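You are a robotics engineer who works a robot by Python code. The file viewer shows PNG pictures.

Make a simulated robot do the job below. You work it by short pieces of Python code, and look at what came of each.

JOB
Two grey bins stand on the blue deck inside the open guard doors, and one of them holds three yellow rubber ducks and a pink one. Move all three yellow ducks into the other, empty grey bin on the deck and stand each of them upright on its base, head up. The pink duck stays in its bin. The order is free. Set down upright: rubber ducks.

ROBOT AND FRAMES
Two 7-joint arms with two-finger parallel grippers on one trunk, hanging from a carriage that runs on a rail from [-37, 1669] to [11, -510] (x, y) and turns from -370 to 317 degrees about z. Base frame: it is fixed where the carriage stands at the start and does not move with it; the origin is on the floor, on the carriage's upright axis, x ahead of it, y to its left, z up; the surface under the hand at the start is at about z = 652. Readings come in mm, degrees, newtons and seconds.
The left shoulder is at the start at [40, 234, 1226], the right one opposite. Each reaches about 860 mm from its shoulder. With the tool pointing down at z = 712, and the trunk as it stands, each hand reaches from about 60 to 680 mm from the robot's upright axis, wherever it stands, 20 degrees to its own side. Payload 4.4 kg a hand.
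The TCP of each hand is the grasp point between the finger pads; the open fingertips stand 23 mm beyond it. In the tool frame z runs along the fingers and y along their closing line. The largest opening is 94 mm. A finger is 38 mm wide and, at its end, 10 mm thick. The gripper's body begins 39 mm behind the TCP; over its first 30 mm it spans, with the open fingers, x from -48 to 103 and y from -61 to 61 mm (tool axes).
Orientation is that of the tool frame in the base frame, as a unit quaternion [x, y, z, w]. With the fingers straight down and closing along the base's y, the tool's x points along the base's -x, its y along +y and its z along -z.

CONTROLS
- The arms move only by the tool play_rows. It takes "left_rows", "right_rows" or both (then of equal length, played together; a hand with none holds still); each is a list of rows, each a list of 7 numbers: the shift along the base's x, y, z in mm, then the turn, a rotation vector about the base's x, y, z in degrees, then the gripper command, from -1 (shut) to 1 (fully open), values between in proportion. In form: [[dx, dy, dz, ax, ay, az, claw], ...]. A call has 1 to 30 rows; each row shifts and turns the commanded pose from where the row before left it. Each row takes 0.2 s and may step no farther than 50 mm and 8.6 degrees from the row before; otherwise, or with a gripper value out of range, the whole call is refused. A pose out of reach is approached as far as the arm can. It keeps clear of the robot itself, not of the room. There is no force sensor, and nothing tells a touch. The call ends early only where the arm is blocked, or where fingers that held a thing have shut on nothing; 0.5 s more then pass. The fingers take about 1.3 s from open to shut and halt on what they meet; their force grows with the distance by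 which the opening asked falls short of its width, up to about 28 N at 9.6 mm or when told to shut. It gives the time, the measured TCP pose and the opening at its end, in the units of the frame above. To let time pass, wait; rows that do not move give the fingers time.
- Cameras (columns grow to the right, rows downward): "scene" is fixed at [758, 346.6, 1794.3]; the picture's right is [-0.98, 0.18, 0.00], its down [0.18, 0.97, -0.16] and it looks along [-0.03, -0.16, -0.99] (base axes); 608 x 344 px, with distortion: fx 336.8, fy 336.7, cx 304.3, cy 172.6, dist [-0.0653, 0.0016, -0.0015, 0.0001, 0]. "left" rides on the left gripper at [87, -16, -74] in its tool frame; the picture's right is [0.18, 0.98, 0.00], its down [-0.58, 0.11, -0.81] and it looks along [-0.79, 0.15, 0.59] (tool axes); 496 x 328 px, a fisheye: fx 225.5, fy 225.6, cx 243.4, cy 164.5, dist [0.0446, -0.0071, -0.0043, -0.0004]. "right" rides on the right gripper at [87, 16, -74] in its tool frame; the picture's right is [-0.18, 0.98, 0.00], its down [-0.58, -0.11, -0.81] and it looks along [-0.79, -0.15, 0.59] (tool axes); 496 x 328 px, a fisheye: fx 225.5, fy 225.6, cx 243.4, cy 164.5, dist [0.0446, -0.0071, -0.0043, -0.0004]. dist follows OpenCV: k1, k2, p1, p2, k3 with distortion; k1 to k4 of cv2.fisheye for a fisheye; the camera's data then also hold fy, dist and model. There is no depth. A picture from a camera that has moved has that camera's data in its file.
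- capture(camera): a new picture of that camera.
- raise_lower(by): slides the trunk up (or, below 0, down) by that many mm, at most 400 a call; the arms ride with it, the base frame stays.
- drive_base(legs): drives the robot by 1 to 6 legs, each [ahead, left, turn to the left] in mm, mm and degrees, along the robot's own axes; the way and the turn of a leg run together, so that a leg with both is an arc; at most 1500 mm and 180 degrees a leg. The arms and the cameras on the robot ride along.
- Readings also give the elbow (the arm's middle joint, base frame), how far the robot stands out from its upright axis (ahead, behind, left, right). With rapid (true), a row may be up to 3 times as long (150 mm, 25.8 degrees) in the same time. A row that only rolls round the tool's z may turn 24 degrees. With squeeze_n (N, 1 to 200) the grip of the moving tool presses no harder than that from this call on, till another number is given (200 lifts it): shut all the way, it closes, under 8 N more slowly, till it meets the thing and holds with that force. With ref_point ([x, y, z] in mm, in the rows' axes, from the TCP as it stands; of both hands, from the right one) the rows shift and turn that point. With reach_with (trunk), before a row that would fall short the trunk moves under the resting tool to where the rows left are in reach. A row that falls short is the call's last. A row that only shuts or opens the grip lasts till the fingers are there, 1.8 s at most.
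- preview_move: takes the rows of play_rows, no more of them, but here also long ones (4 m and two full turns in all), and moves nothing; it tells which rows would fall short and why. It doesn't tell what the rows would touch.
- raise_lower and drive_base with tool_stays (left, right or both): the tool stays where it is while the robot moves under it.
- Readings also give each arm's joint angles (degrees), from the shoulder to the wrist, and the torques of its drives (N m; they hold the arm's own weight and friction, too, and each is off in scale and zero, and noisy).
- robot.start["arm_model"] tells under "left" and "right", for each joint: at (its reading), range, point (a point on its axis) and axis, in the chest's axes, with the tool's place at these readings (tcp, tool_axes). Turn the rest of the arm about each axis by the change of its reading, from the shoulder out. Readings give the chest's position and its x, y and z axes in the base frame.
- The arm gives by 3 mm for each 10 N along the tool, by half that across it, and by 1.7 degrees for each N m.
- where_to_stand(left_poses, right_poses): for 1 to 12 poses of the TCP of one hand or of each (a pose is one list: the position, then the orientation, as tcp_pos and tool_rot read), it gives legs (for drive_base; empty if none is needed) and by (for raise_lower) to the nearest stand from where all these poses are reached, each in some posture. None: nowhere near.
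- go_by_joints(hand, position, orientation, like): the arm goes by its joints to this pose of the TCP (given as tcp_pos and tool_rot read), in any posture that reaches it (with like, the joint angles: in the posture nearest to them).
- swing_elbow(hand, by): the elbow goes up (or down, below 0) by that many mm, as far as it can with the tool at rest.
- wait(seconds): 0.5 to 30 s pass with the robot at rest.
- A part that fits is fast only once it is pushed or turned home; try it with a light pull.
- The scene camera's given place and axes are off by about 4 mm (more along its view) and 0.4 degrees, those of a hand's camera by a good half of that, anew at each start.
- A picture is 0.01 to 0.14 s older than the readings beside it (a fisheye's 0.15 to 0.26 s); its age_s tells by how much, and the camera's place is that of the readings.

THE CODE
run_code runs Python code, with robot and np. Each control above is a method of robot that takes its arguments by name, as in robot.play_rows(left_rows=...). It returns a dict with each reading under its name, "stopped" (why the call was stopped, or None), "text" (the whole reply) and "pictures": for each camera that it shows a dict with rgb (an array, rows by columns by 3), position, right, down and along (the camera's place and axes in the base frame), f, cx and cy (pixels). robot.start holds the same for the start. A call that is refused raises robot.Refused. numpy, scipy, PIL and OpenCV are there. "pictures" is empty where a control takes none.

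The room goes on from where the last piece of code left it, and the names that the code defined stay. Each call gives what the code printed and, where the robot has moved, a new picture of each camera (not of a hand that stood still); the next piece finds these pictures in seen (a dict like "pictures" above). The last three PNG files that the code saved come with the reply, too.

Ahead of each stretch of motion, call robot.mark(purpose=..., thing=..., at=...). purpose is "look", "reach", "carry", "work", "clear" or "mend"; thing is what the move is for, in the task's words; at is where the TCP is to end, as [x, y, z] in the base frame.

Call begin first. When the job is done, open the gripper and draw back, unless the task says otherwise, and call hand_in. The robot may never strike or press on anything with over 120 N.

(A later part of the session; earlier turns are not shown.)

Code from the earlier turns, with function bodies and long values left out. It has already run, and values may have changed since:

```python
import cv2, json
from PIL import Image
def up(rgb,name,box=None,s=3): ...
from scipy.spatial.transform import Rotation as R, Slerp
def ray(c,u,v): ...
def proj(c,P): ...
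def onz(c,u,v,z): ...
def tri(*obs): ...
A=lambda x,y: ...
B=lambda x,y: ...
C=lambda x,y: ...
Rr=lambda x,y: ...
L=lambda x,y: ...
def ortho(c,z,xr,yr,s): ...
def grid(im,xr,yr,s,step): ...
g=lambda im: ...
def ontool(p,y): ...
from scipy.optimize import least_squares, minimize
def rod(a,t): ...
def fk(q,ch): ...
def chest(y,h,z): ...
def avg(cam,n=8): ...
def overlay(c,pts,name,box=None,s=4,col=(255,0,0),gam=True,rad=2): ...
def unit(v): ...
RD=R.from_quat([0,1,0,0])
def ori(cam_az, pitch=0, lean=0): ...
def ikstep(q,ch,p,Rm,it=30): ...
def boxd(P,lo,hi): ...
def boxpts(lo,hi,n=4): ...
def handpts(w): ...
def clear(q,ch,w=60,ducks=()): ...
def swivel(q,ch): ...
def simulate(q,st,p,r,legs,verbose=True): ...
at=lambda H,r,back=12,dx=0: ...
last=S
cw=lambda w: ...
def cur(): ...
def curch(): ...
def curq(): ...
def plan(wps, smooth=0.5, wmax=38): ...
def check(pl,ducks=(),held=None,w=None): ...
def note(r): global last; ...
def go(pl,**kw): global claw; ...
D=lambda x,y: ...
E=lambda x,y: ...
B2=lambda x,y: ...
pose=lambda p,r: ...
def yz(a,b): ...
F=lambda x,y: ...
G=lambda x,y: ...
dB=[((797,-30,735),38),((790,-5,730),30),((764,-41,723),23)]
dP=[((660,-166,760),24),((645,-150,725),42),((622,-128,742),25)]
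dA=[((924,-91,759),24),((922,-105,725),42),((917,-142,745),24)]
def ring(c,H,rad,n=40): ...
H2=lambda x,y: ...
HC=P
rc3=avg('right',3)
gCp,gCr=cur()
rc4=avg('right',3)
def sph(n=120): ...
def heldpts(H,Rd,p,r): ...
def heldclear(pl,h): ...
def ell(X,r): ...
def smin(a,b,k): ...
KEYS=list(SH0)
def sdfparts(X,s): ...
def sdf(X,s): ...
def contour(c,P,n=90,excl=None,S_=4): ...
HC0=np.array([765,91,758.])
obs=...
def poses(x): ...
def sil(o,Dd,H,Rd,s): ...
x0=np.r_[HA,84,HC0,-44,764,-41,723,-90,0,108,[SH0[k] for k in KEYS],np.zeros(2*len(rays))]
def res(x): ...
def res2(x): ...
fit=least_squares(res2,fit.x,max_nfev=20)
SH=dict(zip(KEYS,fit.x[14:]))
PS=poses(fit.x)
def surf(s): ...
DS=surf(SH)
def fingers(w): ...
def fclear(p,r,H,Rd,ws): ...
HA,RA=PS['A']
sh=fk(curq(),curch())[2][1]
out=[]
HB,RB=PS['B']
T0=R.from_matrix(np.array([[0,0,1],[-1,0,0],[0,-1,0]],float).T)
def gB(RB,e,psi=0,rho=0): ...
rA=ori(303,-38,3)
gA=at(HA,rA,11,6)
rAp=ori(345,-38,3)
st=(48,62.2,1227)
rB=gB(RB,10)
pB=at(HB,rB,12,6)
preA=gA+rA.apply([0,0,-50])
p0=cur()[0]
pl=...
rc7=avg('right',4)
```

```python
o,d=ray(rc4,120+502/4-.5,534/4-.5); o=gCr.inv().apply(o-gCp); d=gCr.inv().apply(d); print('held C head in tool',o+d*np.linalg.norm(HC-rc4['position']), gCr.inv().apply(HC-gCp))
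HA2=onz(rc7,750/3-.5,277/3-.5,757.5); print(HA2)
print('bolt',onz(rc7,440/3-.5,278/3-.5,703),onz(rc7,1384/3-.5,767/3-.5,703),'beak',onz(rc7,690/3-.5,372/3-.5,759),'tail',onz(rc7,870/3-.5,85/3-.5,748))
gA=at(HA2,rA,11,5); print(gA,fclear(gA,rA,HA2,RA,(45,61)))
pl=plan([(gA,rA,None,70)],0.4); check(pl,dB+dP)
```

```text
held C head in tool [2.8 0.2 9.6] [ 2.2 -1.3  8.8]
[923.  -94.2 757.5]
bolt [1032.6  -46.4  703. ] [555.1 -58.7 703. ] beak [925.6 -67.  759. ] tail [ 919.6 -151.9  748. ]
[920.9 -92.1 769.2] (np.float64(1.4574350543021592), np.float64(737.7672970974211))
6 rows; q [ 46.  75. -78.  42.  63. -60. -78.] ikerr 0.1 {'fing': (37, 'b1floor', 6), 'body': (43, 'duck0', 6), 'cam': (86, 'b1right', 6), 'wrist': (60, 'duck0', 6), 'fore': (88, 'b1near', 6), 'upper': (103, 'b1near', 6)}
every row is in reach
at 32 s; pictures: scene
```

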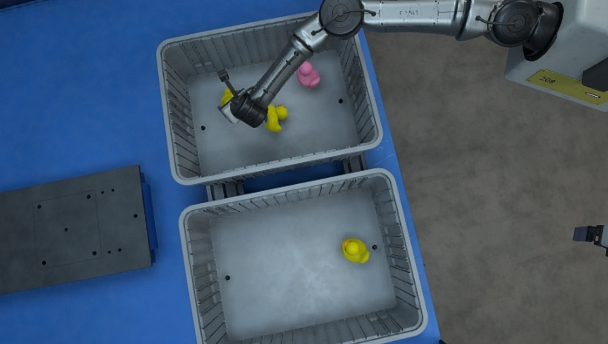

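```python
rA=ori(302,-38,1); gA=at(HA2,rA,11,6); print(gA,fclear(gA,rA,HA2,RA,(45,61)))
pl=plan([(gA,rA,None,70)],0.4); check(pl,dB+dP); assert 'every row is in reach' in robot.preview_move(right_rows=pl[0])['text']
go(pl); rc8=avg('right',3); overlay(rc8,ring(rc8,HA2,22.5),'a.png',(120,0,380,220),4)
assert np.linalg.norm(cur()[0]-gA)<4
r=robot.play_rows(right_rows=[[0,0,0,0,0,0,-1]]); claw=-1; note(r)
gAp,gAr=cur(); rc9=avg('right',3); overlay(rc9,ring(rc9,HA2,22.5),'b.png',(120,0,380,220),4)
```

```text
[921.7 -92.5 769.9] (np.float64(2.7690337423413456), np.float64(739.4847282918106))
6 rows; q [ 47.  73. -77.  38.  63. -62. -79.] ikerr 0.1 {'fing': (39, 'b1floor', 6), 'body': (46, 'duck0', 4), 'cam': (88, 'b1right', 6), 'wrist': (63, 'duck0', 6), 'fore': (82, 'b1near', 6), 'upper': (98, 'b1near', 6)}
every row is in reach
stopped: None t 33.4 tcp [922.2, -91.8, 771.1] w 61.3 q [46.8, 72.5, -76.4, 37.6, 62.9, -62.6, -79.8] elbow [583.0, -92.1, 1035.5] chest [-1.6, 48.6, 1127.5] [-2.3, 45.4, 62.1]
swivel 114 fk err [ 0.2 -0.6 -0.5] {'fing': (39, 'b1floor'), 'body': (75, 'b1floor'), 'cam': (88, 'b1right'), 'wrist': (93, 'b1left'), 'fore': (81, 'b1near'), 'upper': (96, 'b1near')}
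pose err [0.5 0.7 1.2] [ 0.2 -0.1 -0.4]
stopped: None t 35.2 tcp [922.3, -91.7, 771.2] w 44.0 q [46.7, 72.5, -76.4, 37.7, 62.9, -62.6, -79.7] elbow [583.0, -92.1, 1035.5] chest [-1.5, 48.5, 1127.5] [-2.3, 45.4, 62.1]
swivel 114 fk err [-0.3 -0.7 -1.2] {'fing': (39, 'b1floor'), 'body': (75, 'b1floor'), 'cam': (88, 'b1right'), 'wrist': (93, 'b1left'), 'fore': (81, 'b1near'), 'upper': (96, 'b1near')}
at 35 s; pictures: scene, right, a.png, b.png
```

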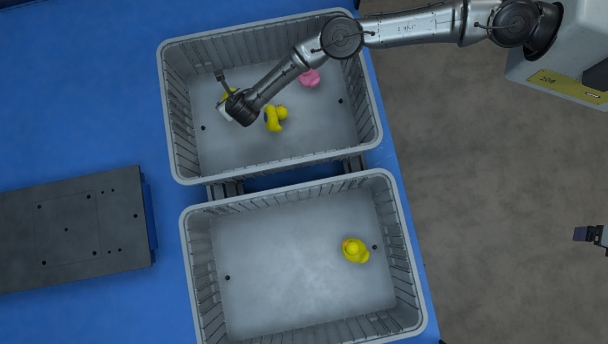

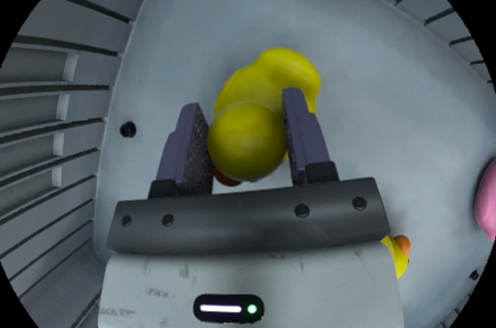

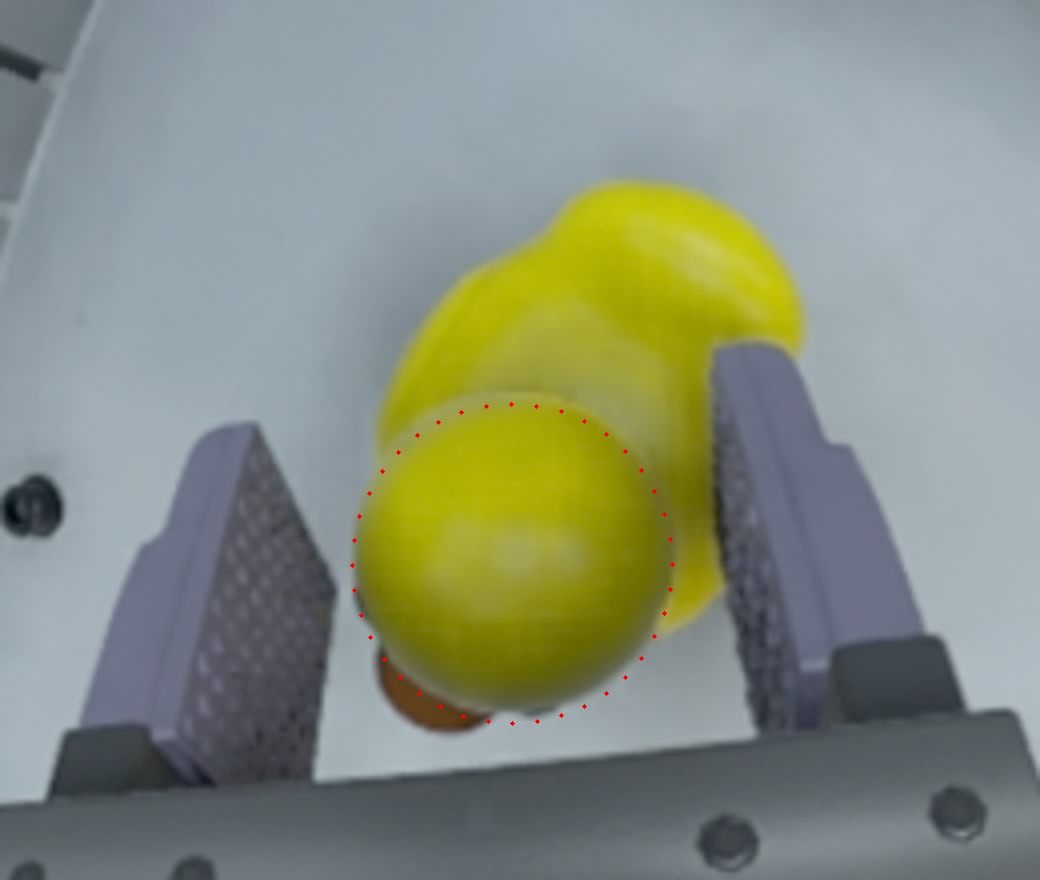

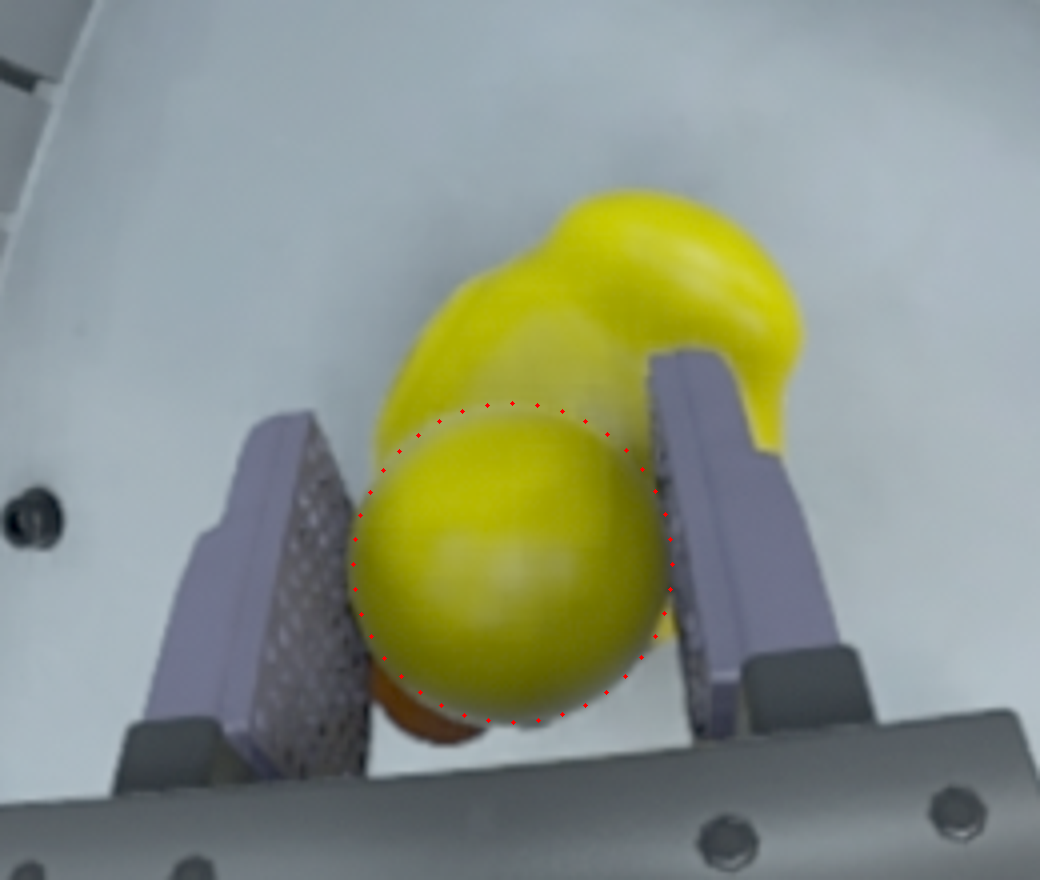

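```python
qs=np.array([60,45,-70,60,38,-60,-90.])
for cy,cz in ((48,1227),(300,1227),(400,1227),(450,1227)):
    best=[]
    for al in (0,20,40,70):
      for x in (700,780,860,920):
        for y in (400,480,550):
            r=ori(al,-80); p=np.array([x,y,765.]); ch=chest(cy,62.2,cz); wr=p+r.apply([0,0,-162])
            if np.linalg.norm(wr-fk(qs,ch)[2][1])>690: continue
            t0,R0=fk(qs,ch)[:2]; sl=Slerp([0,1],R.concatenate([R.from_matrix(R0),r])); q=qs
            for s in np.linspace(0,1,7)[1:]: q,e=ikstep(q,ch,t0+(p-t0)*s,sl(s).as_matrix())
            cl=clear(q,ch); 
            if e<1: best.append((min(cl['fore'][0],cl['upper'][0]),al,x,y,q.round().tolist(),round(swivel(q,ch)),cl['wrist'],cl['body']))
    print(cy,cz)
    for b in sorted(best,reverse=True)[:7]: print('  ',b)
```

```text
48 1227
   (-34, 40, 700, 480, [48.0, 25.0, -83.0, 33.0, -48.0, -39.0, -40.0], 92, (3, 'b2near'), (25, 'b2floor'))
   (-46, 70, 700, 400, [36.0, 42.0, -65.0, 48.0, -119.0, -26.0, 7.0], 91, (-61, 'b2right'), (25, 'b2floor'))
   (-48, 20, 700, 400, [46.0, 34.0, -86.0, 52.0, -26.0, -64.0, -52.0], 95, (-18, 'b2near'), (25, 'b2floor'))
   (-49, 0, 700, 400, [50.0, 24.0, -87.0, 36.0, -12.0, -75.0, -54.0], 93, (-29, 'b2near'), (25, 'b2floor'))
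   (-50, 40, 700, 400, [41.0, 40.0, -80.0, 57.0, -46.0, -47.0, -46.0], 96, (-23, 'b2right'), (25, 'b2floor'))
300 1227
   (29, 20, 860, 480, [39.0, 46.0, -77.0, 36.0, -45.0, -40.0, -32.0], 107, (34, 'b2floor'), (25, 'b2floor'))
   (20, 40, 780, 550, [34.0, 49.0, -71.0, 53.0, -62.0, -38.0, -31.0], 102, (34, 'b2floor'), (25, 'b2floor'))
   (17, 20, 780, 480, [35.0, 54.0, -80.0, 63.0, -34.0, -58.0, -42.0], 110, (31, 'b2floor'), (25, 'b2floor'))
   (17, 0, 780, 480, [40.0, 48.0, -83.0, 58.0, -16.0, -72.0, -48.0], 106, (29, 'b2floor'), (25, 'b2floor'))
   (16, 20, 780, 550, [41.0, 45.0, -81.0, 53.0, -32.0, -55.0, -45.0], 103, (30, 'b2floor'), (25, 'b2floor'))
   (16, 0, 860, 400, [37.0, 52.0, -81.0, 45.0, -20.0, -57.0, -41.0], 114, (31, 'b2floor'), (25, 'b2floor'))
   (5, 0, 780, 400, [34.0, 58.0, -83.0, 68.0, -18.0, -74.0, -42.0], 115, (31, 'b2floor'), (25, 'b2floor'))
400 1227
   (49, 20, 860, 480, [29.0, 58.0, -74.0, 49.0, -47.0, -44.0, -25.0], 118, (36, 'b2floor'), (25, 'b2floor'))
   (45, 0, 860, 480, [36.0, 54.0, -80.0, 47.0, -21.0, -57.0, -40.0], 116, (31, 'b2floor'), (25, 'b2floor'))
   (39, 40, 780, 550, [25.0, 60.0, -70.0, 63.0, -65.0, -43.0, -24.0], 115, (36, 'b2floor'), (25, 'b2floor'))
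   (39, 0, 860, 400, [29.0, 62.0, -80.0, 53.0, -23.0, -58.0, -33.0], 126, (33, 'b2floor'), (25, 'b2floor'))
   (36, 20, 860, 550, [36.0, 50.0, -75.0, 41.0, -45.0, -42.0, -31.0], 110, (34, 'b2floor'), (25, 'b2floor'))
   (35, 20, 780, 480, [26.0, 64.0, -80.0, 71.0, -39.0, -60.0, -33.0], 124, (33, 'b2floor'), (25, 'b2floor'))
   (33, 40, 860, 550, [31.0, 50.0, -65.0, 33.0, -95.0, -32.0, 5.0], 107, (36, 'b2floor'), (25, 'b2floor'))
450 1227
   (56, 20, 860, 480, [24.0, 62.0, -74.0, 51.0, -50.0, -46.0, -20.0], 125, (36, 'b2floor'), (25, 'b2floor'))
   (53, 0, 860, 480, [31.0, 59.0, -80.0, 51.0, -22.0, -57.0, -36.0], 122, (33, 'b2floor'), (25, 'b2floor'))
   (53, 0, 860, 400, [24.0, 65.0, -80.0, 55.0, -25.0, -57.0, -27.0], 133, (35, 'b2floor'), (25, 'b2floor'))
   (46, 20, 860, 550, [31.0, 56.0, -74.0, 46.0, -47.0, -43.0, -27.0], 116, (35, 'b2floor'), (25, 'b2floor'))
   (43, 40, 780, 550, [20.0, 64.0, -71.0, 65.0, -67.0, -46.0, -18.0], 123, (36, 'b2floor'), (25, 'b2floor'))
   (40, 40, 860, 550, [25.0, 55.0, -64.0, 38.0, -95.0, -35.0, 7.0], 113, (36, 'b2floor'), (25, 'b2floor'))
   (40, 40, 860, 480, [18.0, 60.0, -64.0, 41.0, -95.0, -40.0, 12.0], 123, (36, 'b2floor'), (25, 'b2floor'))
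at 35 s; pictures: none, as the robot has not moved
```

```python
rc9=avg('right',3)
hA=heldpts(HA2,RA,gAp,gAr); dC=[((627,425,758),29),((618,434,722),44),((592,459,742),24)]
putA=np.array([775,358,gAp[2]]); rAp=R.from_euler('z',48,degrees=True)*gAr
robot.mark(purpose='carry',thing='far yellow duck',at=putA.tolist())
note(robot.raise_lower(by=100)); p0=cur()[0]
rz=lambda a,r: R.from_euler('z',a,degrees=True)*r
pl=plan([((895,-20,985),rz(8,gAr),None,200),((860,80,1018),rz(18,gAr),None,220),((790,305,1018),rz(42,gAr),None,220),((775,362,965),rAp,None,220),(putA+[0,0,70],None,None,200),(putA+[0,0,18],None,None,110)],0.6)
check(pl,dB+dP+dC,hA,45); print(heldclear(pl,hA))
```

```text
stopped: None t 37.0 tcp [920.6, -91.7, 868.0] w 44.0 q [47.1, 72.6, -77.3, 37.9, 63.3, -62.4, -79.4] elbow [583.4, -91.7, 1134.3] chest [-1.0, 49.4, 1227.2] [-2.3, 45.4, 62.1]
swivel 114 fk err [1.6 0.5 1.3] {'fing': (101, 'b1far'), 'body': (106, 'b1far'), 'cam': (123, 'b1right'), 'wrist': (117, 'b1left'), 'fore': (145, 'b1left'), 'upper': (193, 'b1near')}
22 rows; q [ 57.  37. -77.  42.  36. -61. -84.] ikerr 0.1 {'fing': (58, 'b2floor', 22), 'body': (48, 'b2right', 19), 'cam': (55, 'b2right', 21), 'wrist': (61, 'b2right', 19), 'fore': (34, 'b2right', 22), 'upper': (110, 'b1near', 22), 'held': (39, 'b2right', 14)}
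every row is in reach
[86, 90, 100, 116, 127, 130, 105, 80, 61, 51, 49, 51, 48, 43, 39, 39, 46, 46, 45, 45, 45, 45, 45]
at 37 s; pictures: scene, right, left
```

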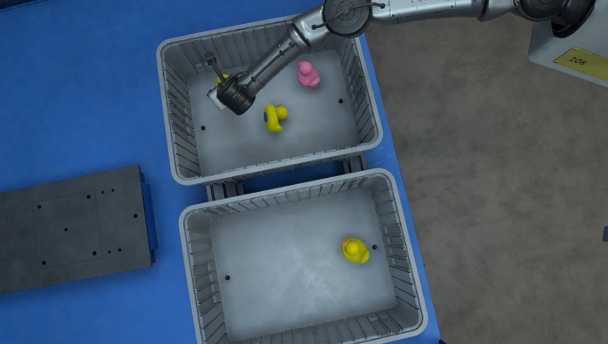

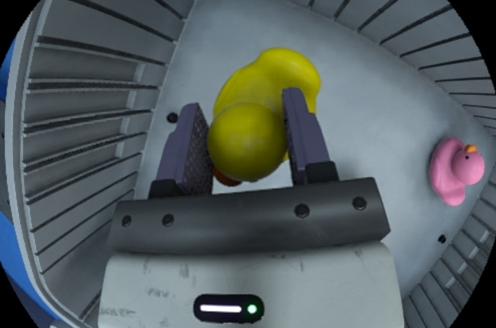

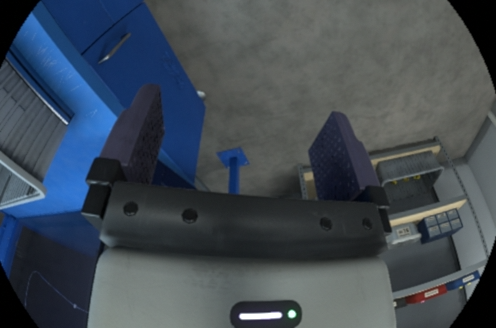

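```python
go(pl); assert last['stopped'] is None
pl=plan([(putA+[0,0,-1],rAp,None,45)],0.3); check(pl,dC,hA,45)
```

```text
stopped: None t 41.8 tcp [775.7, 358.9, 790.4] w 44.0 q [55.8, 36.9, -73.7, 41.2, 33.8, -62.2, -85.4] elbow [525.6, 119.7, 1056.7] chest [-1.0, 49.6, 1227.1] [-2.3, 45.4, 62.1]
swivel 86 fk err [-0.3  0.7  0.7] {'fing': (60, 'b2floor'), 'body': (50, 'b2right'), 'cam': (56, 'b2right'), 'wrist': (63, 'b2right'), 'fore': (35, 'b2right'), 'upper': (107, 'b1near')}
pose err [0.7 0.9 1.2] [ 0.   0.1 -0.1]
4 rows; q [ 55.  34. -74.  36.  34. -59. -86.] ikerr 0.0 {'fing': (39, 'b2floor', 4), 'body': (48, 'b2right', 4), 'cam': (54, 'b2right', 4), 'wrist': (61, 'b2right', 2), 'fore': (22, 'b2right', 4), 'upper': (97, 'b1near', 4), 'held': (45, 'b2right', 1)}
every row is in reach
at 42 s; pictures: scene, right
```

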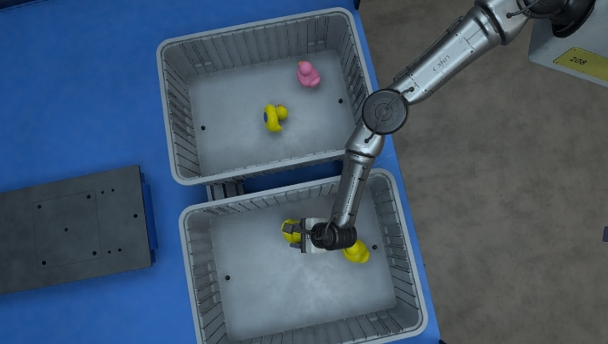

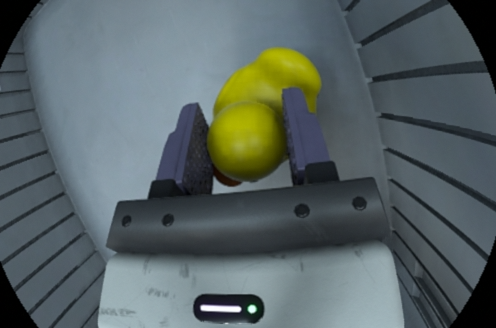

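```python
go(pl)
robot.mark(purpose='clear',thing='far yellow duck',at=[750,360,820])
r=robot.play_rows(right_rows=[[0,0,0,0,0,0,cw(62)]]); claw=cw(62); note(r)
def toori(r):
    a,b,c=(r*RD.inv()).as_euler('ZYX',degrees=True); return (a+180)%360,-b,-c
rB=gB(RB,2); print(toori(rB),toori(rAp))
pB=at(HB+RB.apply([3,0,0]),rB,13,5); preB=pB+rB.apply([0,0,-55]); print(pB,preB)
p0=cur()[0]
pl=plan([(p0+[-18,3,40],None,None,130),((755,350,945),ori(320,-26),None,220),((755,280,975),ori(298,-20),None,220),((750,120,975),ori(245,0,3),cw(66),220),((735,10,890),ori(195,17,9),None,220),(preB+rB.apply([0,0,-40]),rB,None,160),(preB,None,None,110)],0.6,wmax=41)
check(pl,dC+dP)
```

```text
stopped: None t 43.1 tcp [776.3, 356.9, 769.9] w 44.0 q [54.8, 34.2, -73.8, 35.6, 33.1, -58.4, -85.9] elbow [513.8, 130.7, 1047.0] chest [-1.0, 49.6, 1227.1] [-2.3, 45.4, 62.1]
swivel 86 fk err [-0.4  0.8  0.4] {'fing': (39, 'b2floor'), 'body': (48, 'b2right'), 'cam': (55, 'b2right'), 'wrist': (60, 'b2right'), 'fore': (22, 'b2right'), 'upper': (97, 'b1near')}
pose err [ 1.3 -1.1 -0.3] [ 0.  -0.2  0.2]
stopped: None t 43.8 tcp [776.1, 357.1, 769.7] w 62.1 q [54.8, 34.2, -73.8, 35.6, 33.1, -58.4, -85.9] elbow [513.8, 130.7, 1047.0] chest [-1.0, 49.7, 1227.1] [-2.3, 45.4, 62.1]
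swivel 86 fk err [-0.2  0.7  0.6] {'fing': (39, 'b2floor'), 'body': (48, 'b2right'), 'cam': (55, 'b2right'), 'wrist': (61, 'b2right'), 'fore': (22, 'b2right'), 'upper': (97, 'b1near')}
(np.float64(183.38213263378444), np.float64(20.112023778982145), np.float64(11.940043667404554)) (np.float64(349.5321962624333), np.float64(-37.88066222017887), np.float64(1.182098682829993))
[758.2 -41.6 738.6] [739.  -31.3 789.2]
30 rows; q [ 13.  88. -63.  90.  54. -47.  88.] ikerr 0.1 {'fing': (29, 'b1left', 20), 'body': (47, 'b2right', 0), 'cam': (54, 'b2right', 0), 'wrist': (60, 'b2right', 0), 'fore': (21, 'b2right', 0), 'upper': (97, 'b1near', 0)}
every row is in reach
at 44 s; pictures: scene, right
```

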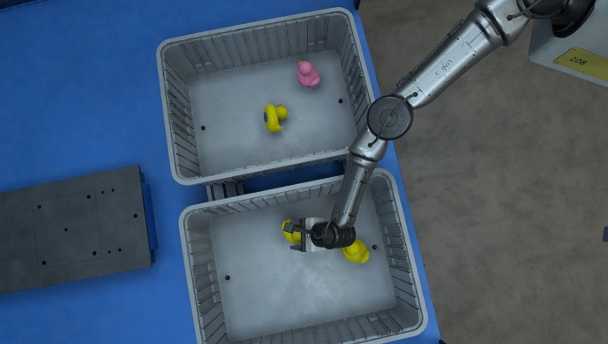

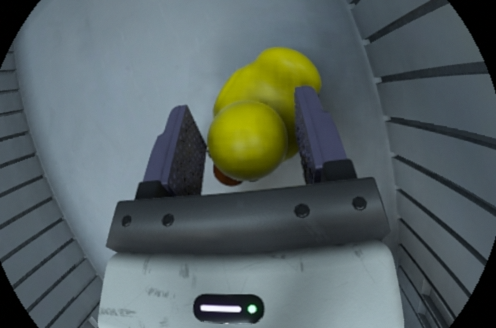

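```python
robot.mark(purpose='reach',thing='lying yellow duck',at=pB.tolist())
go(pl)
import time; time.sleep(0.4)
rc10=avg('right',5)
def drawfit(c,H,Rd,name,box,s=5,pts=()):
    overlay(c,pts,name,box,s,col=(0,255,0)); t=np.array(Image.open(name))
    us=np.arange(box[0],box[2],2)+.5; vs=np.arange(box[1],box[3],2)+.5; U,V=np.meshgrid(us,vs)
    Dd=np.array([ray(c,u,v)[1] for u,v in zip(U.ravel(),V.ravel())])
    d=cv2.resize(sil(c['position'],Dd,H,Rd,SH).reshape(U.shape),(t.shape[1],t.shape[0]))
    cv2.drawContours(t,cv2.findContours((d<0).astype(np.uint8),cv2.RETR_LIST,cv2.CHAIN_APPROX_NONE)[0],-1,(255,0,0),1); Image.fromarray(t).save(name)
drawfit(rc10,HB,RB,'a.png',(130,10,370,200))
```

```text
stopped: None t 50.1 tcp [740.1, -30.1, 789.7] w 65.2 q [16.5, 87.5, -66.5, 89.6, 53.8, -46.3, 88.3] elbow [567.1, -175.4, 1191.8] chest [-1.5, 49.2, 1227.0] [-2.3, 45.4, 62.1]
swivel 131 fk err [-2.  -0.8 -1.5] {'fing': (51, 'b1floor'), 'body': (104, 'b1floor'), 'cam': (74, 'b1near'), 'wrist': (89, 'b1near'), 'fore': (114, 'b1left'), 'upper': (232, 'doorR')}
pose err [1.1 1.2 0.5] [ 0.3  0.1 -0. ]
at 50 s; pictures: scene, right, a.png
```

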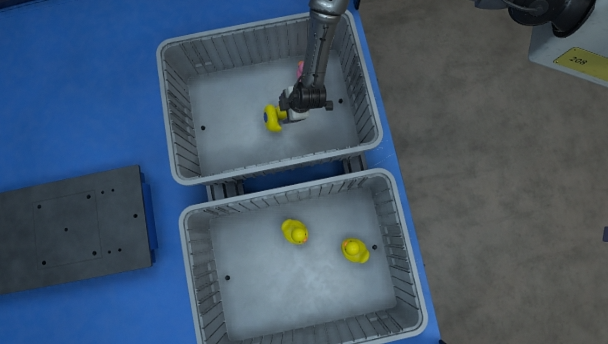

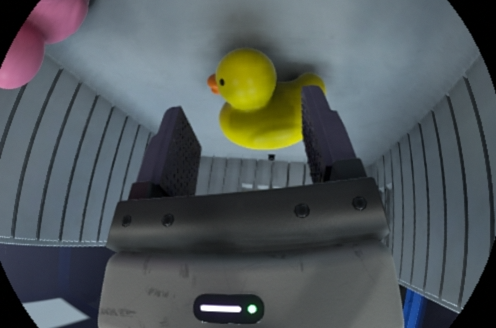

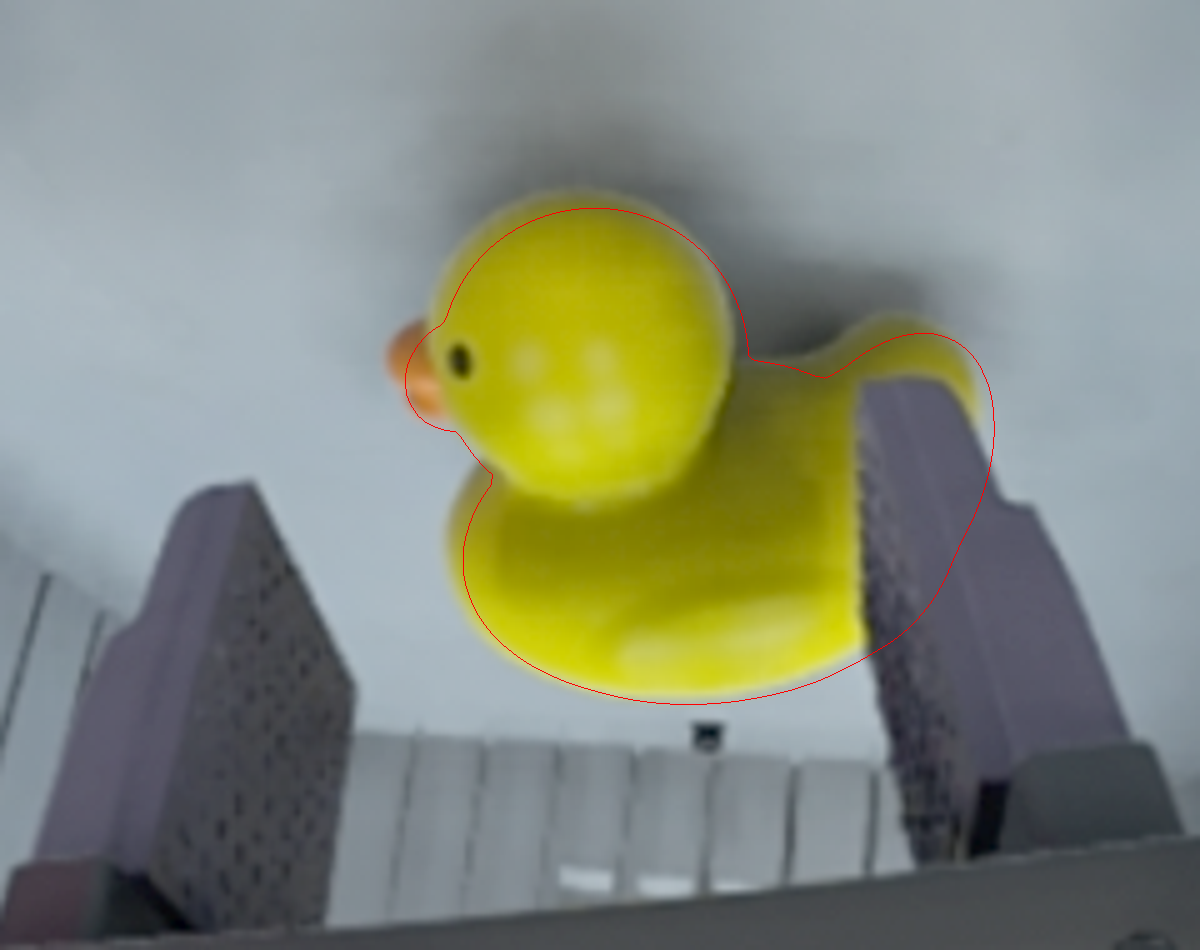

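```python
rc10=avg('right',5)
def inpoly(poly): 
    poly=np.array(poly,np.float32); return lambda k: np.array([cv2.pointPolygonTest(poly,(float(u),float(v)),True)>-2 for u,v in k])
fr=[(299,85),(319,85),(340,125),(350,190),(303,190)]
obs=obs[:8]+[('A',rc7,contour(rc7,HA2,90,inpoly(fr))),('C',rc3,contour(rc3,HC0,100,inpoly(fr))),('B',rc10,contour(rc10,(790,-35,735),140,inpoly(fr)))]
rays=[(n,c['position'],np.array([ray(c,*p)[1] for p in k]),c) for n,c,k in obs]
# eyes: (view index, pixel, side)
eyes=[(7,(775/3-.5,202/3-.5),-1),(7,(646/3-.5,245/3-.5),1),(9,(120+558/4-.5,527/4-.5),-1),(9,(120+336/4-.5,580/4-.5),1),(8,(759/3-.5,366/3-.5),1),(8,(656/3-.5,297/3-.5),-1),
      (6,(997/5-.5,243/5-.5),-1),(4,(358/5-.5,322/5-.5),1),(3,C(635,457)[1:],1),(10,(130+460/5-.5,10+359/5-.5),1)]
eyer=[(i,ray(obs[i][1],*p)[1],s) for i,p,s in eyes]
NK=len(KEYS); NV=len(rays)
GX=np.stack(np.meshgrid(np.arange(-40,41,4.),np.arange(-60,61,4.),[0.]),-1).reshape(-1,3)
def res3(x):
    s=dict(zip(KEYS,x[14:])); ps=poses(x); off=x[14+NK:14+NK+2*NV].reshape(-1,2); eye=x[-5:-2]; fz=x[-2]; bias=x[-1]; out=[]; os=[]
    for (n,o,Dd,c),f in zip(rays,off):
        o=o+f[0]*c['right']+f[1]*c['down']; os.append(o); px=np.linalg.norm(o-ps[n][0])/c['f']
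        out.append((sil(o,Dd,*ps[n],s)+bias*px)/(0.4+0.5*px))
    for i,d,sg in eyer:
        H,Rd=ps[rays[i][0]]; v=Rd.apply(eye*[1,sg,1])+H-os[i]; out.append(4*(v-d*(v@d))/(0.4+0.5*np.linalg.norm(v)/225))
    ph=[]
    for n in 'ACB':
        H,Rd=ps[n]; c0=H+Rd.apply([-12,0,-37]); ph.append(sdfparts(Rd.inv().apply(GX+[c0[0],c0[1],fz]-H),s)[0].min())
    ph.append(x[10]-s['hr']-fz)
    w=np.full((NV,2),0.6); w[7:]=1.2; w[10]=5
    return np.r_[np.concatenate(out),0.3*(x[14:14+NK]-x0[14:14+NK]),(w*off).ravel(),3*np.array(ph),10*(x[14]-22.6),3*(np.linalg.norm(eye)-s['hr'])]
x1=np.r_[fit.x[:14],x0[14:14+NK],np.zeros(2*NV),16,15,5,700,0.2]
fit3=least_squares(res3,x1,loss='soft_l1',f_scale=1.5,max_nfev=25)
x=fit3.x; SH=dict(zip(KEYS,x[14:])); print({k:round(float(v),1) for k,v in SH.items()}); print(x[:14],x[14+NK:],np.sqrt(np.mean(fit3.fun**2)))
HB,RB=poses(x)['B']; FZ2=x[-2]
drawfit(rc10,HB,RB,'a.png',(130,10,370,200),pts=[HB+RB.apply(x[-5:-2])])
drawfit(rc9,HB,RB,'b.png',(340,200,440,310),8,pts=[HB+RB.apply(x[-5:-2])])
```

```text
{'hr': 22.5, 'bx': -13.5, 'bz': -36.6, 'ba': 43.1, 'bb': 34.1, 'bc': 22.8, 'tx': -45.2, 'tz': -23.8, 'ta': 19.8, 'tb': 23.0, 'tc': 11.3, 'tt': 48.6, 'wx': -15.6, 'wy': 26.1, 'wz': -36.1, 'wa': 24.2, 'wb': 9.0, 'wc': 11.4, 'kx': 19.9, 'kz': 1.0, 'ka': 9.3, 'kb': 10.7, 'kc': 7.8, 'base': -53.9}
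[925.4 -92.  756.3  83.7 765.6  91.  756.1 -43.  768.5 -43.5 724.4 -92.  -12.8 114.6] [ -1.1   0.9  -2.5  -1.3  -0.6   0.   -0.9  -0.1  -2.6  -4.2  -1.8  -4.9   0.3  -4.   -0.8  -1.1  -2.4   0.9  -0.3   0.5   0.1   0.2  15.3  14.6
   9.1 702.1   0.5] 0.8017179949460203
at 50 s; pictures: a.png, b.png
```

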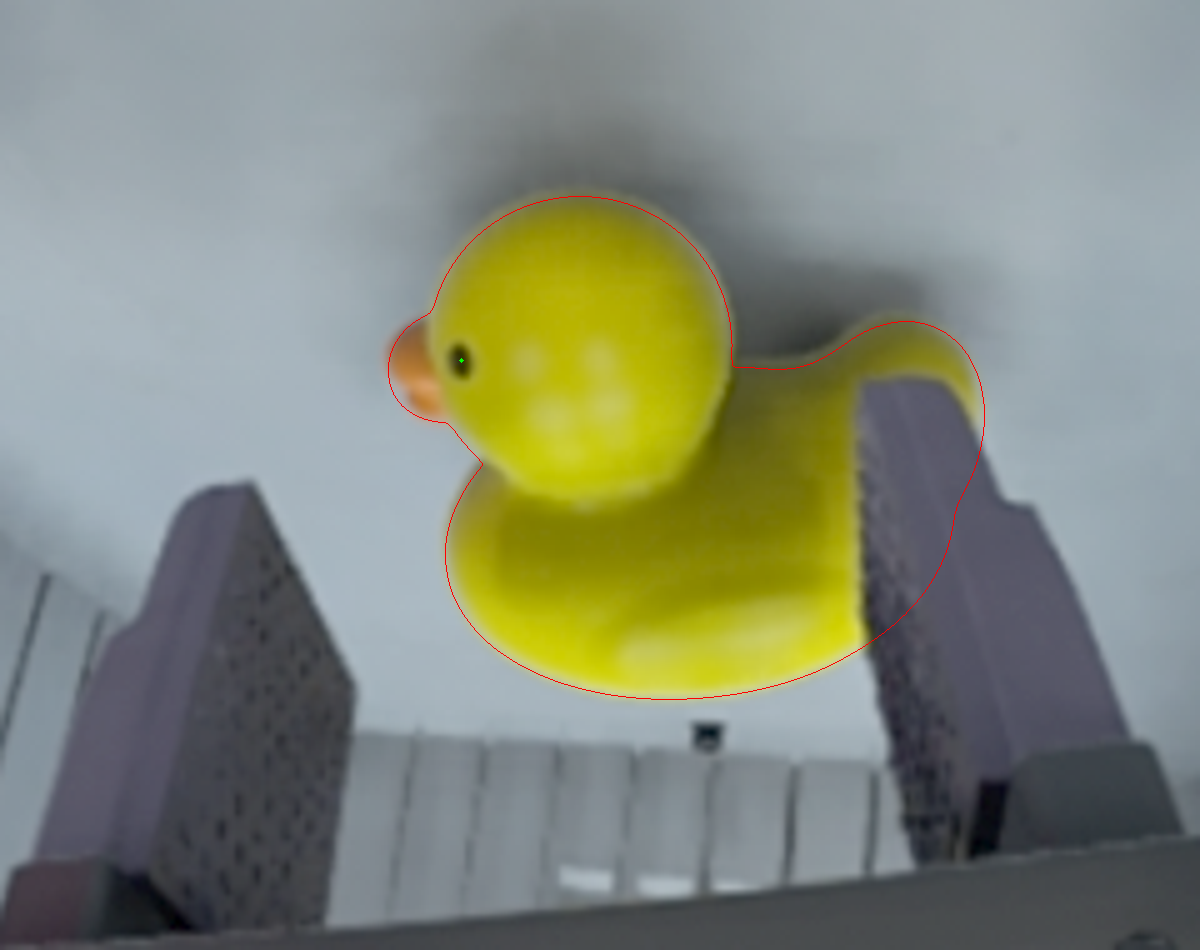

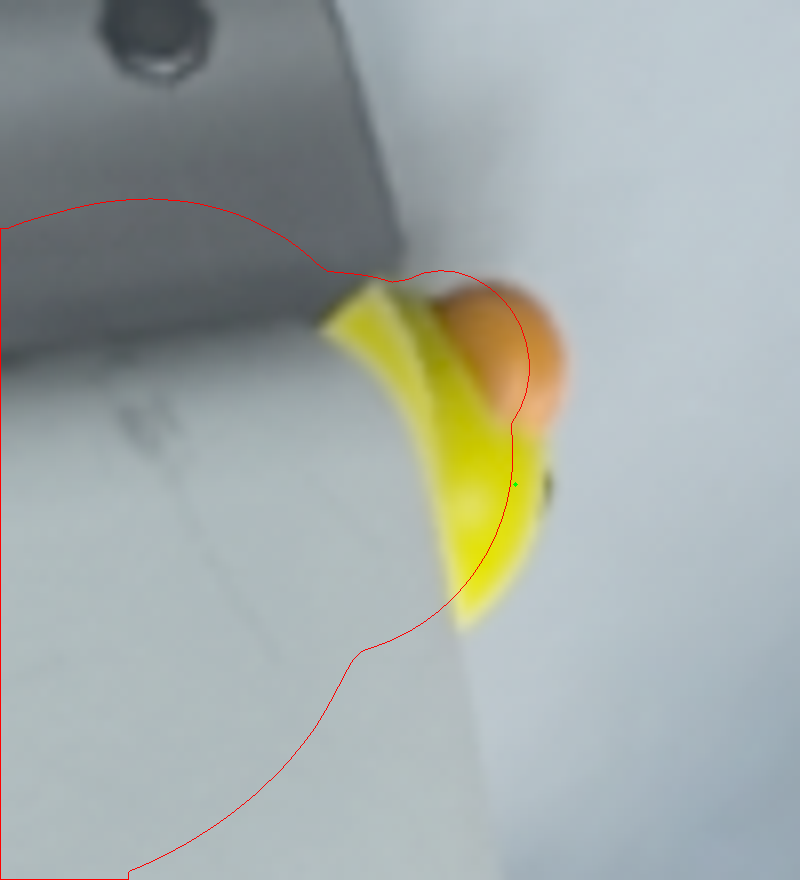

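```python
# shared mount errors (camera axes) for the hand camera and the scene camera
def camM(c): return np.array([c['right'],c['down'],c['along']]).T
def corr(c,m):
    M=camM(c); M2=M@R.from_rotvec(np.radians(m[3:])).as_matrix(); c2=dict(c); c2['position']=c['position']+M@m[:3]; c2['right'],c2['down'],c2['along']=M2.T; return c2,M2@M.T
kB9=np.array([(470,283),(520,284),(555,318),(568,360),(560,405),(551,460),(537,540),(510,585),(475,620)])/8+[340,200]-.5
obs=obs[:11]+[('B',rc9,kB9)]
rays=[(n,c['position'],np.array([ray(c,*p)[1] for p in k]),c) for n,c,k in obs]; NV=len(rays)
bolts=[(0,B(24,663)),(0,C(702,771)),(0,D(406,406)),(0,(rc7,440/3-.5,278/3-.5)),(0,(rc9,120+34/4-.5,520/4-.5)),(0,(rc10,130+707/5-.5,10+736/5-.5)),(1,A(702,354)),(1,(rc7,1384/3-.5,767/3-.5))]
boltr=[(i,p[0],ray(*p)[1]) for i,p in bolts]
def res4(x):
    s=dict(zip(KEYS,x[14:])); ps=poses(x); i0=14+NK+2*NV; off=x[14+NK:i0].reshape(-1,2); mh=x[i0:i0+6]; ms=x[i0+6:i0+12]; bp=x[i0+12:i0+18].reshape(2,3); eye=x[-5:-2]; fz=x[-2]; bias=x[-1]; out=[]; os=[]
    for (n,o,Dd,c),f in zip(rays,off):
        c2,dR=corr(c,ms if c['model']!='fisheye' else mh)
        o=c2['position']+f[0]*c['right']+f[1]*c['down']; os.append((o,dR)); px=np.linalg.norm(o-ps[n][0])/c['f']
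        out.append((sil(o,Dd@dR.T,*ps[n],s)+bias*px)/(0.4+0.5*px))
    for i,d,sg in eyer:
        d=os[i][1]@d; H,Rd=ps[rays[i][0]]; v=Rd.apply(eye*[1,sg,1])+H-os[i][0]; out.append(4*(v-d*(v@d))/(0.4+0.5*np.linalg.norm(v)/225))
    for i,c,d in boltr:
        c2,dR=corr(c,ms if c['model']!='fisheye' else mh); d=unit(dR@d); v=bp[i]-c2['position']; out.append(2*(v-d*(v@d))/(0.8+0.5*np.linalg.norm(v)/c['f']))
    ph=[]
    for n in 'ACB':
        H,Rd=ps[n]; c0=H+Rd.apply([-12,0,-37]); ph.append(sdfparts(Rd.inv().apply(GX+[c0[0],c0[1],fz]-H),s)[0].min())
    ph.append(x[10]-s['hr']-fz)
    w=np.full((NV,2),2.); w[7:10]=1.2; w[10]=5
    return np.r_[np.concatenate(out),0.3*(x[14:14+NK]-x0[14:14+NK]),(w*off).ravel(),3*np.array(ph),10*(x[14]-22.6),3*(np.linalg.norm(eye)-s['hr']),2*mh/[1.5,1.5,2.5,.25,.25,.25],2*ms/[3,3,6,.4,.4,.4]]
x1=np.r_[fit3.x[:14+NK],np.zeros(2*NV+12),1033,-46,704,557,-56,704,fit3.x[-5:]]
fit4=least_squares(res4,x1,loss='soft_l1',f_scale=2,max_nfev=15)
x=fit4.x; i0=14+NK+2*NV; SH=dict(zip(KEYS,x[14:])); print({k:round(float(v),1) for k,v in SH.items()}); print(x[:14],x[14+NK:i0],x[i0:].round(2).tolist(),np.sqrt(np.mean(fit4.fun**2)))
HB,RB=poses(x)['B']; FZ2=x[-2]; MH=x[i0:i0+6]; MS=x[i0+6:i0+12]
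```

```text
{'hr': 22.6, 'bx': -13.8, 'bz': -36.9, 'ba': 43.3, 'bb': 34.3, 'bc': 22.8, 'tx': -45.3, 'tz': -24.2, 'ta': 20.1, 'tb': 23.2, 'tc': 11.3, 'tt': 48.4, 'wx': -15.7, 'wy': 26.0, 'wz': -36.2, 'wa': 24.6, 'wb': 9.3, 'wc': 10.4, 'kx': 19.9, 'kz': 1.1, 'ka': 9.3, 'kb': 10.8, 'kc': 7.5, 'base': -53.1}
[924.4 -93.8 757.4  83.4 766.9  89.7 757.5 -43.3 766.  -43.7 726.6 -92.8 -12.8 113.9] [ 0.1  0.2 -0.3 -0.3  0.4  0.6  0.5 -0.  -0.3 -0.4  0.5 -1.5 -0.4 -0.8 -0.8 -0.5 -0.1 -0.  -0.1  0.8 -0.1  0.9 -1.3 -0.5] [-0.32, 1.05, -2.29, 0.19, -0.31, 0.41, -0.15, -0.38, 0.4, 0.1, 0.01, -0.16, 1034.06, -46.84, 704.28, 559.22, -55.77, 706.01, 15.42, 14.63, 9.28, 704.1, 0.46] 0.8055743857639696
at 50 s; pictures: none, as the robot has not moved
```

```python
def contacts(r,H,Rd):
    c=Rd.inv().apply(r.apply([0,-1,0])); k=np.array([SH['ka'],SH['kb'],SH['kc']]); bk=np.array([SH['kx'],0,SH['kz']])+k*k*c/np.linalg.norm(k*c)
    if bk@c<SH['hr']: bk=c*SH['hr']
    return r.inv().apply(Rd.apply(bk)),bk@c+SH['hr']
def cand(e,psi,rho,t,dx,gap=4):
    r=gB(RB,e,psi,rho); bk,w=contacts(r,HB,RB)
    p=HB+r.apply([dx,SH['hr']-w/2,t-23]); a,b=fclear(p,r,HB,RB,(w,w+2*gap))
    return min(a,b-FZ2),p,r,w,(t-bk[2],bk[0]-dx),(a,b-FZ2)
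for e in (-8,0,8):
  for psi in (0,-10,-18,-26):
    for rho in (-20,-10,0,10,20):
        line=[]
        for t in (7,10):
            b=max(((cand(e,psi,rho,t,dx),dx) for dx in range(-2,11,1)),key=lambda z:z[0][0])
            line.append((t,round(float(b[0][0]),1),b[1],np.round(b[0][4],1).tolist()))
        if line[0][1]>0: print(e,psi,rho,round(b[0][3],1),line)
```

```text
-8 0 -20 50.1 [(7, 0.6, 6, [6.5, 2.8]), (10, -1.7, 3, [9.5, 5.8])]
-8 0 -10 51.3 [(7, 1.5, 2, [6.7, 3.0]), (10, -0.8, 0, [9.7, 5.0])]
-8 0 0 51.8 [(7, 1.0, 6, [6.9, -5.0]), (10, -1.1, 4, [9.9, -3.0])]
-8 -10 -20 49.7 [(7, 3.9, 9, [9.5, 0.2]), (10, 1.5, 7, [12.5, 2.2])]
-8 -10 -10 51.0 [(7, 5.6, 6, [9.6, -0.6]), (10, 3.2, 4, [12.6, 1.4])]
-8 -10 0 51.6 [(7, 5.0, 10, [9.7, -8.5]), (10, 3.4, 8, [12.7, -6.5])]
-8 -10 10 51.5 [(7, 0.4, 10, [9.9, -12.5]), (10, 0.4, 10, [12.9, -12.5])]
-8 -18 -20 49.1 [(7, 4.8, 10, [11.8, -0.7]), (10, 4.0, 10, [14.8, -0.7])]
-8 -18 -10 50.4 [(7, 7.7, 8, [11.9, -2.4]), (10, 5.4, 6, [14.9, -0.4])]
-8 -18 0 51.0 [(7, 5.4, 10, [12.0, -8.2]), (10, 3.0, 8, [15.0, -6.2])]
-8 -18 10 51.0 [(7, 0.8, 10, [12.2, -12.1]), (10, 0.8, 10, [15.2, -12.1])]
-8 -26 -20 48.1 [(7, 3.5, 9, [14.1, 0.3]), (10, 1.3, 7, [17.1, 2.3])]
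-8 -26 -10 49.4 [(7, 3.4, 3, [14.2, 2.8]), (10, 1.3, 1, [17.2, 4.8])]
-8 -26 0 50.1 [(7, 1.3, 6, [14.3, -3.9]), (10, -0.8, 3, [17.3, -0.9])]
0 -10 -20 49.8 [(7, 0.6, 5, [9.9, 3.8]), (10, -1.5, 3, [12.9, 5.8])]
0 -10 -10 51.1 [(7, 3.0, 3, [9.9, 2.0]), (10, 1.0, 1, [12.9, 4.0])]
0 -10 0 51.6 [(7, 2.8, 8, [9.9, -6.9]), (10, 1.1, 6, [12.9, -4.9])]
0 -18 -20 49.3 [(7, 2.7, 8, [12.3, 0.6]), (10, 0.8, 6, [15.3, 2.6])]
0 -18 -10 50.5 [(7, 5.9, 6, [12.3, -1.1]), (10, 3.9, 4, [15.3, 0.9])]
0 -18 0 51.0 [(7, 2.7, 8, [12.2, -6.9]), (10, 0.7, 6, [15.2, -4.9])]
0 -26 -20 48.5 [(7, 2.6, 8, [14.6, 0.4]), (10, 0.8, 6, [17.6, 2.4])]
0 -26 -10 49.6 [(7, 2.4, 2, [14.5, 2.8]), (10, 0.5, 0, [17.5, 4.8])]
8 -10 -10 51.1 [(7, 0.4, 2, [10.2, 2.6]), (10, -1.1, 0, [13.2, 4.6])]
8 -10 0 51.6 [(7, 0.7, 7, [10.0, -6.4]), (10, -0.8, 5, [13.0, -4.4])]
8 -18 -10 50.6 [(7, 3.2, 4, [12.5, 0.2]), (10, 1.5, 3, [15.5, 1.2])]
8 -18 0 51.0 [(7, 0.8, 6, [12.3, -5.7]), (10, -1.2, 5, [15.3, -4.7])]
8 -26 -20 48.8 [(7, 1.7, 8, [14.9, -0.7]), (10, 0.3, 6, [17.9, 1.3])]
8 -26 -10 49.8 [(7, 1.2, 2, [14.7, 1.7]), (10, -0.8, 0, [17.7, 3.7])]
at 50 s; pictures: none, as the robot has not moved
```

```python
cl,pB,rB,wB,bk,ab=cand(2,-16,-8,10,4,5.5); print(cl,pB,toori(rB),wB,bk,ab)
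for k in (5,10,20,30): print(k,fclear(pB+rB.apply([0,0,-k]),rB,HB,RB,(62,65)))
pl=plan([(pB+rB.apply([1,0,-38]),rB,cw(62),60),(pB+rB.apply([1,0,-18]),None,None,50)],0.4); check(pl,dP)
print([round(min(sdf(RB.inv().apply(R.from_quat(x_[3:7]).apply(fingers(63))+x_[:3]-HB),SH)),1) for x_ in pl[1]])
```

```text
2.161451943532409 [757.5 -48.  736.7] (np.float64(191.6058991249973), np.float64(25.272769330909682), np.float64(1.7367085715013566)) 50.84923444845013 (np.float64(14.735768684169445), np.float64(0.03651469657562778)) (np.float64(2.161451943532409), np.float64(2.591299818557218))
5 (np.float64(2.875621645018512), np.float64(711.1645687904123))
10 (np.float64(4.498106237738629), np.float64(715.6839196431675))
20 (np.float64(7.351526508741594), np.float64(724.7226213486782))
30 (np.float64(11.192613870341434), np.float64(733.7613230541888))
7 rows; q [ 11.  87. -71.  84.  37. -23.  97.] ikerr 0.1 {'fing': (22, 'b1floor', 7), 'body': (58, 'duck1', 7), 'cam': (32, 'duck2', 7), 'wrist': (78, 'duck0', 7), 'fore': (103, 'b1near', 5), 'upper': (225, 'doorR', 3)}
every row is in reach
[np.float64(18.1), np.float64(17.6), np.float64(16.5), np.float64(15.8), np.float64(13.8), np.float64(9.5), np.float64(6.9), np.float64(6.4)]
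at 50 s; pictures: scene
```

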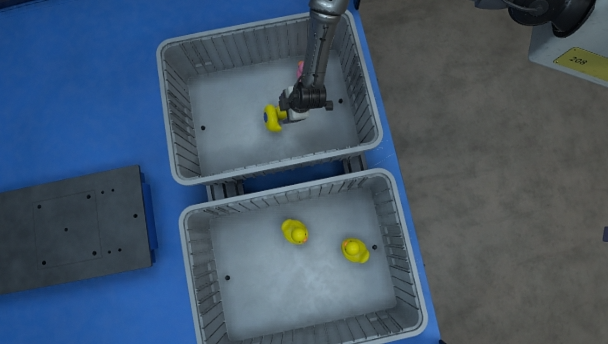

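```python
robot.mark(purpose='reach',thing='lying yellow duck',at=pB.tolist())
go(pl); time.sleep(0.5)
rc11=avg('right',5); c11=corr(rc11,MH)[0]; p,r=cur(); w=last['right_gripper_width']
corners=r.apply([[sx*19,sy*w/2,23] for sx in(1,-1) for sy in(1,-1)])+p
drawfit(c11,HB,RB,'a.png',(130,20,370,210),pts=corners)
```

```text
stopped: None t 51.9 tcp [750.2, -51.0, 753.4] w 61.9 q [11.0, 86.6, -70.6, 83.9, 37.5, -23.2, 96.5] elbow [564.7, -181.6, 1177.1] chest [-1.5, 49.2, 1227.0] [-2.3, 45.4, 62.1]
swivel 142 fk err [-0.1  0.2 -1. ] {'fing': (21, 'b1floor'), 'body': (73, 'b1floor'), 'cam': (58, 'b1floor'), 'wrist': (86, 'b1near'), 'fore': (104, 'b1near'), 'upper': (227, 'doorR')}
pose err [ 1.2 -1.8  0.8] [-0.3 -0.1 -0.2]
at 52 s; pictures: scene, right, a.png
```

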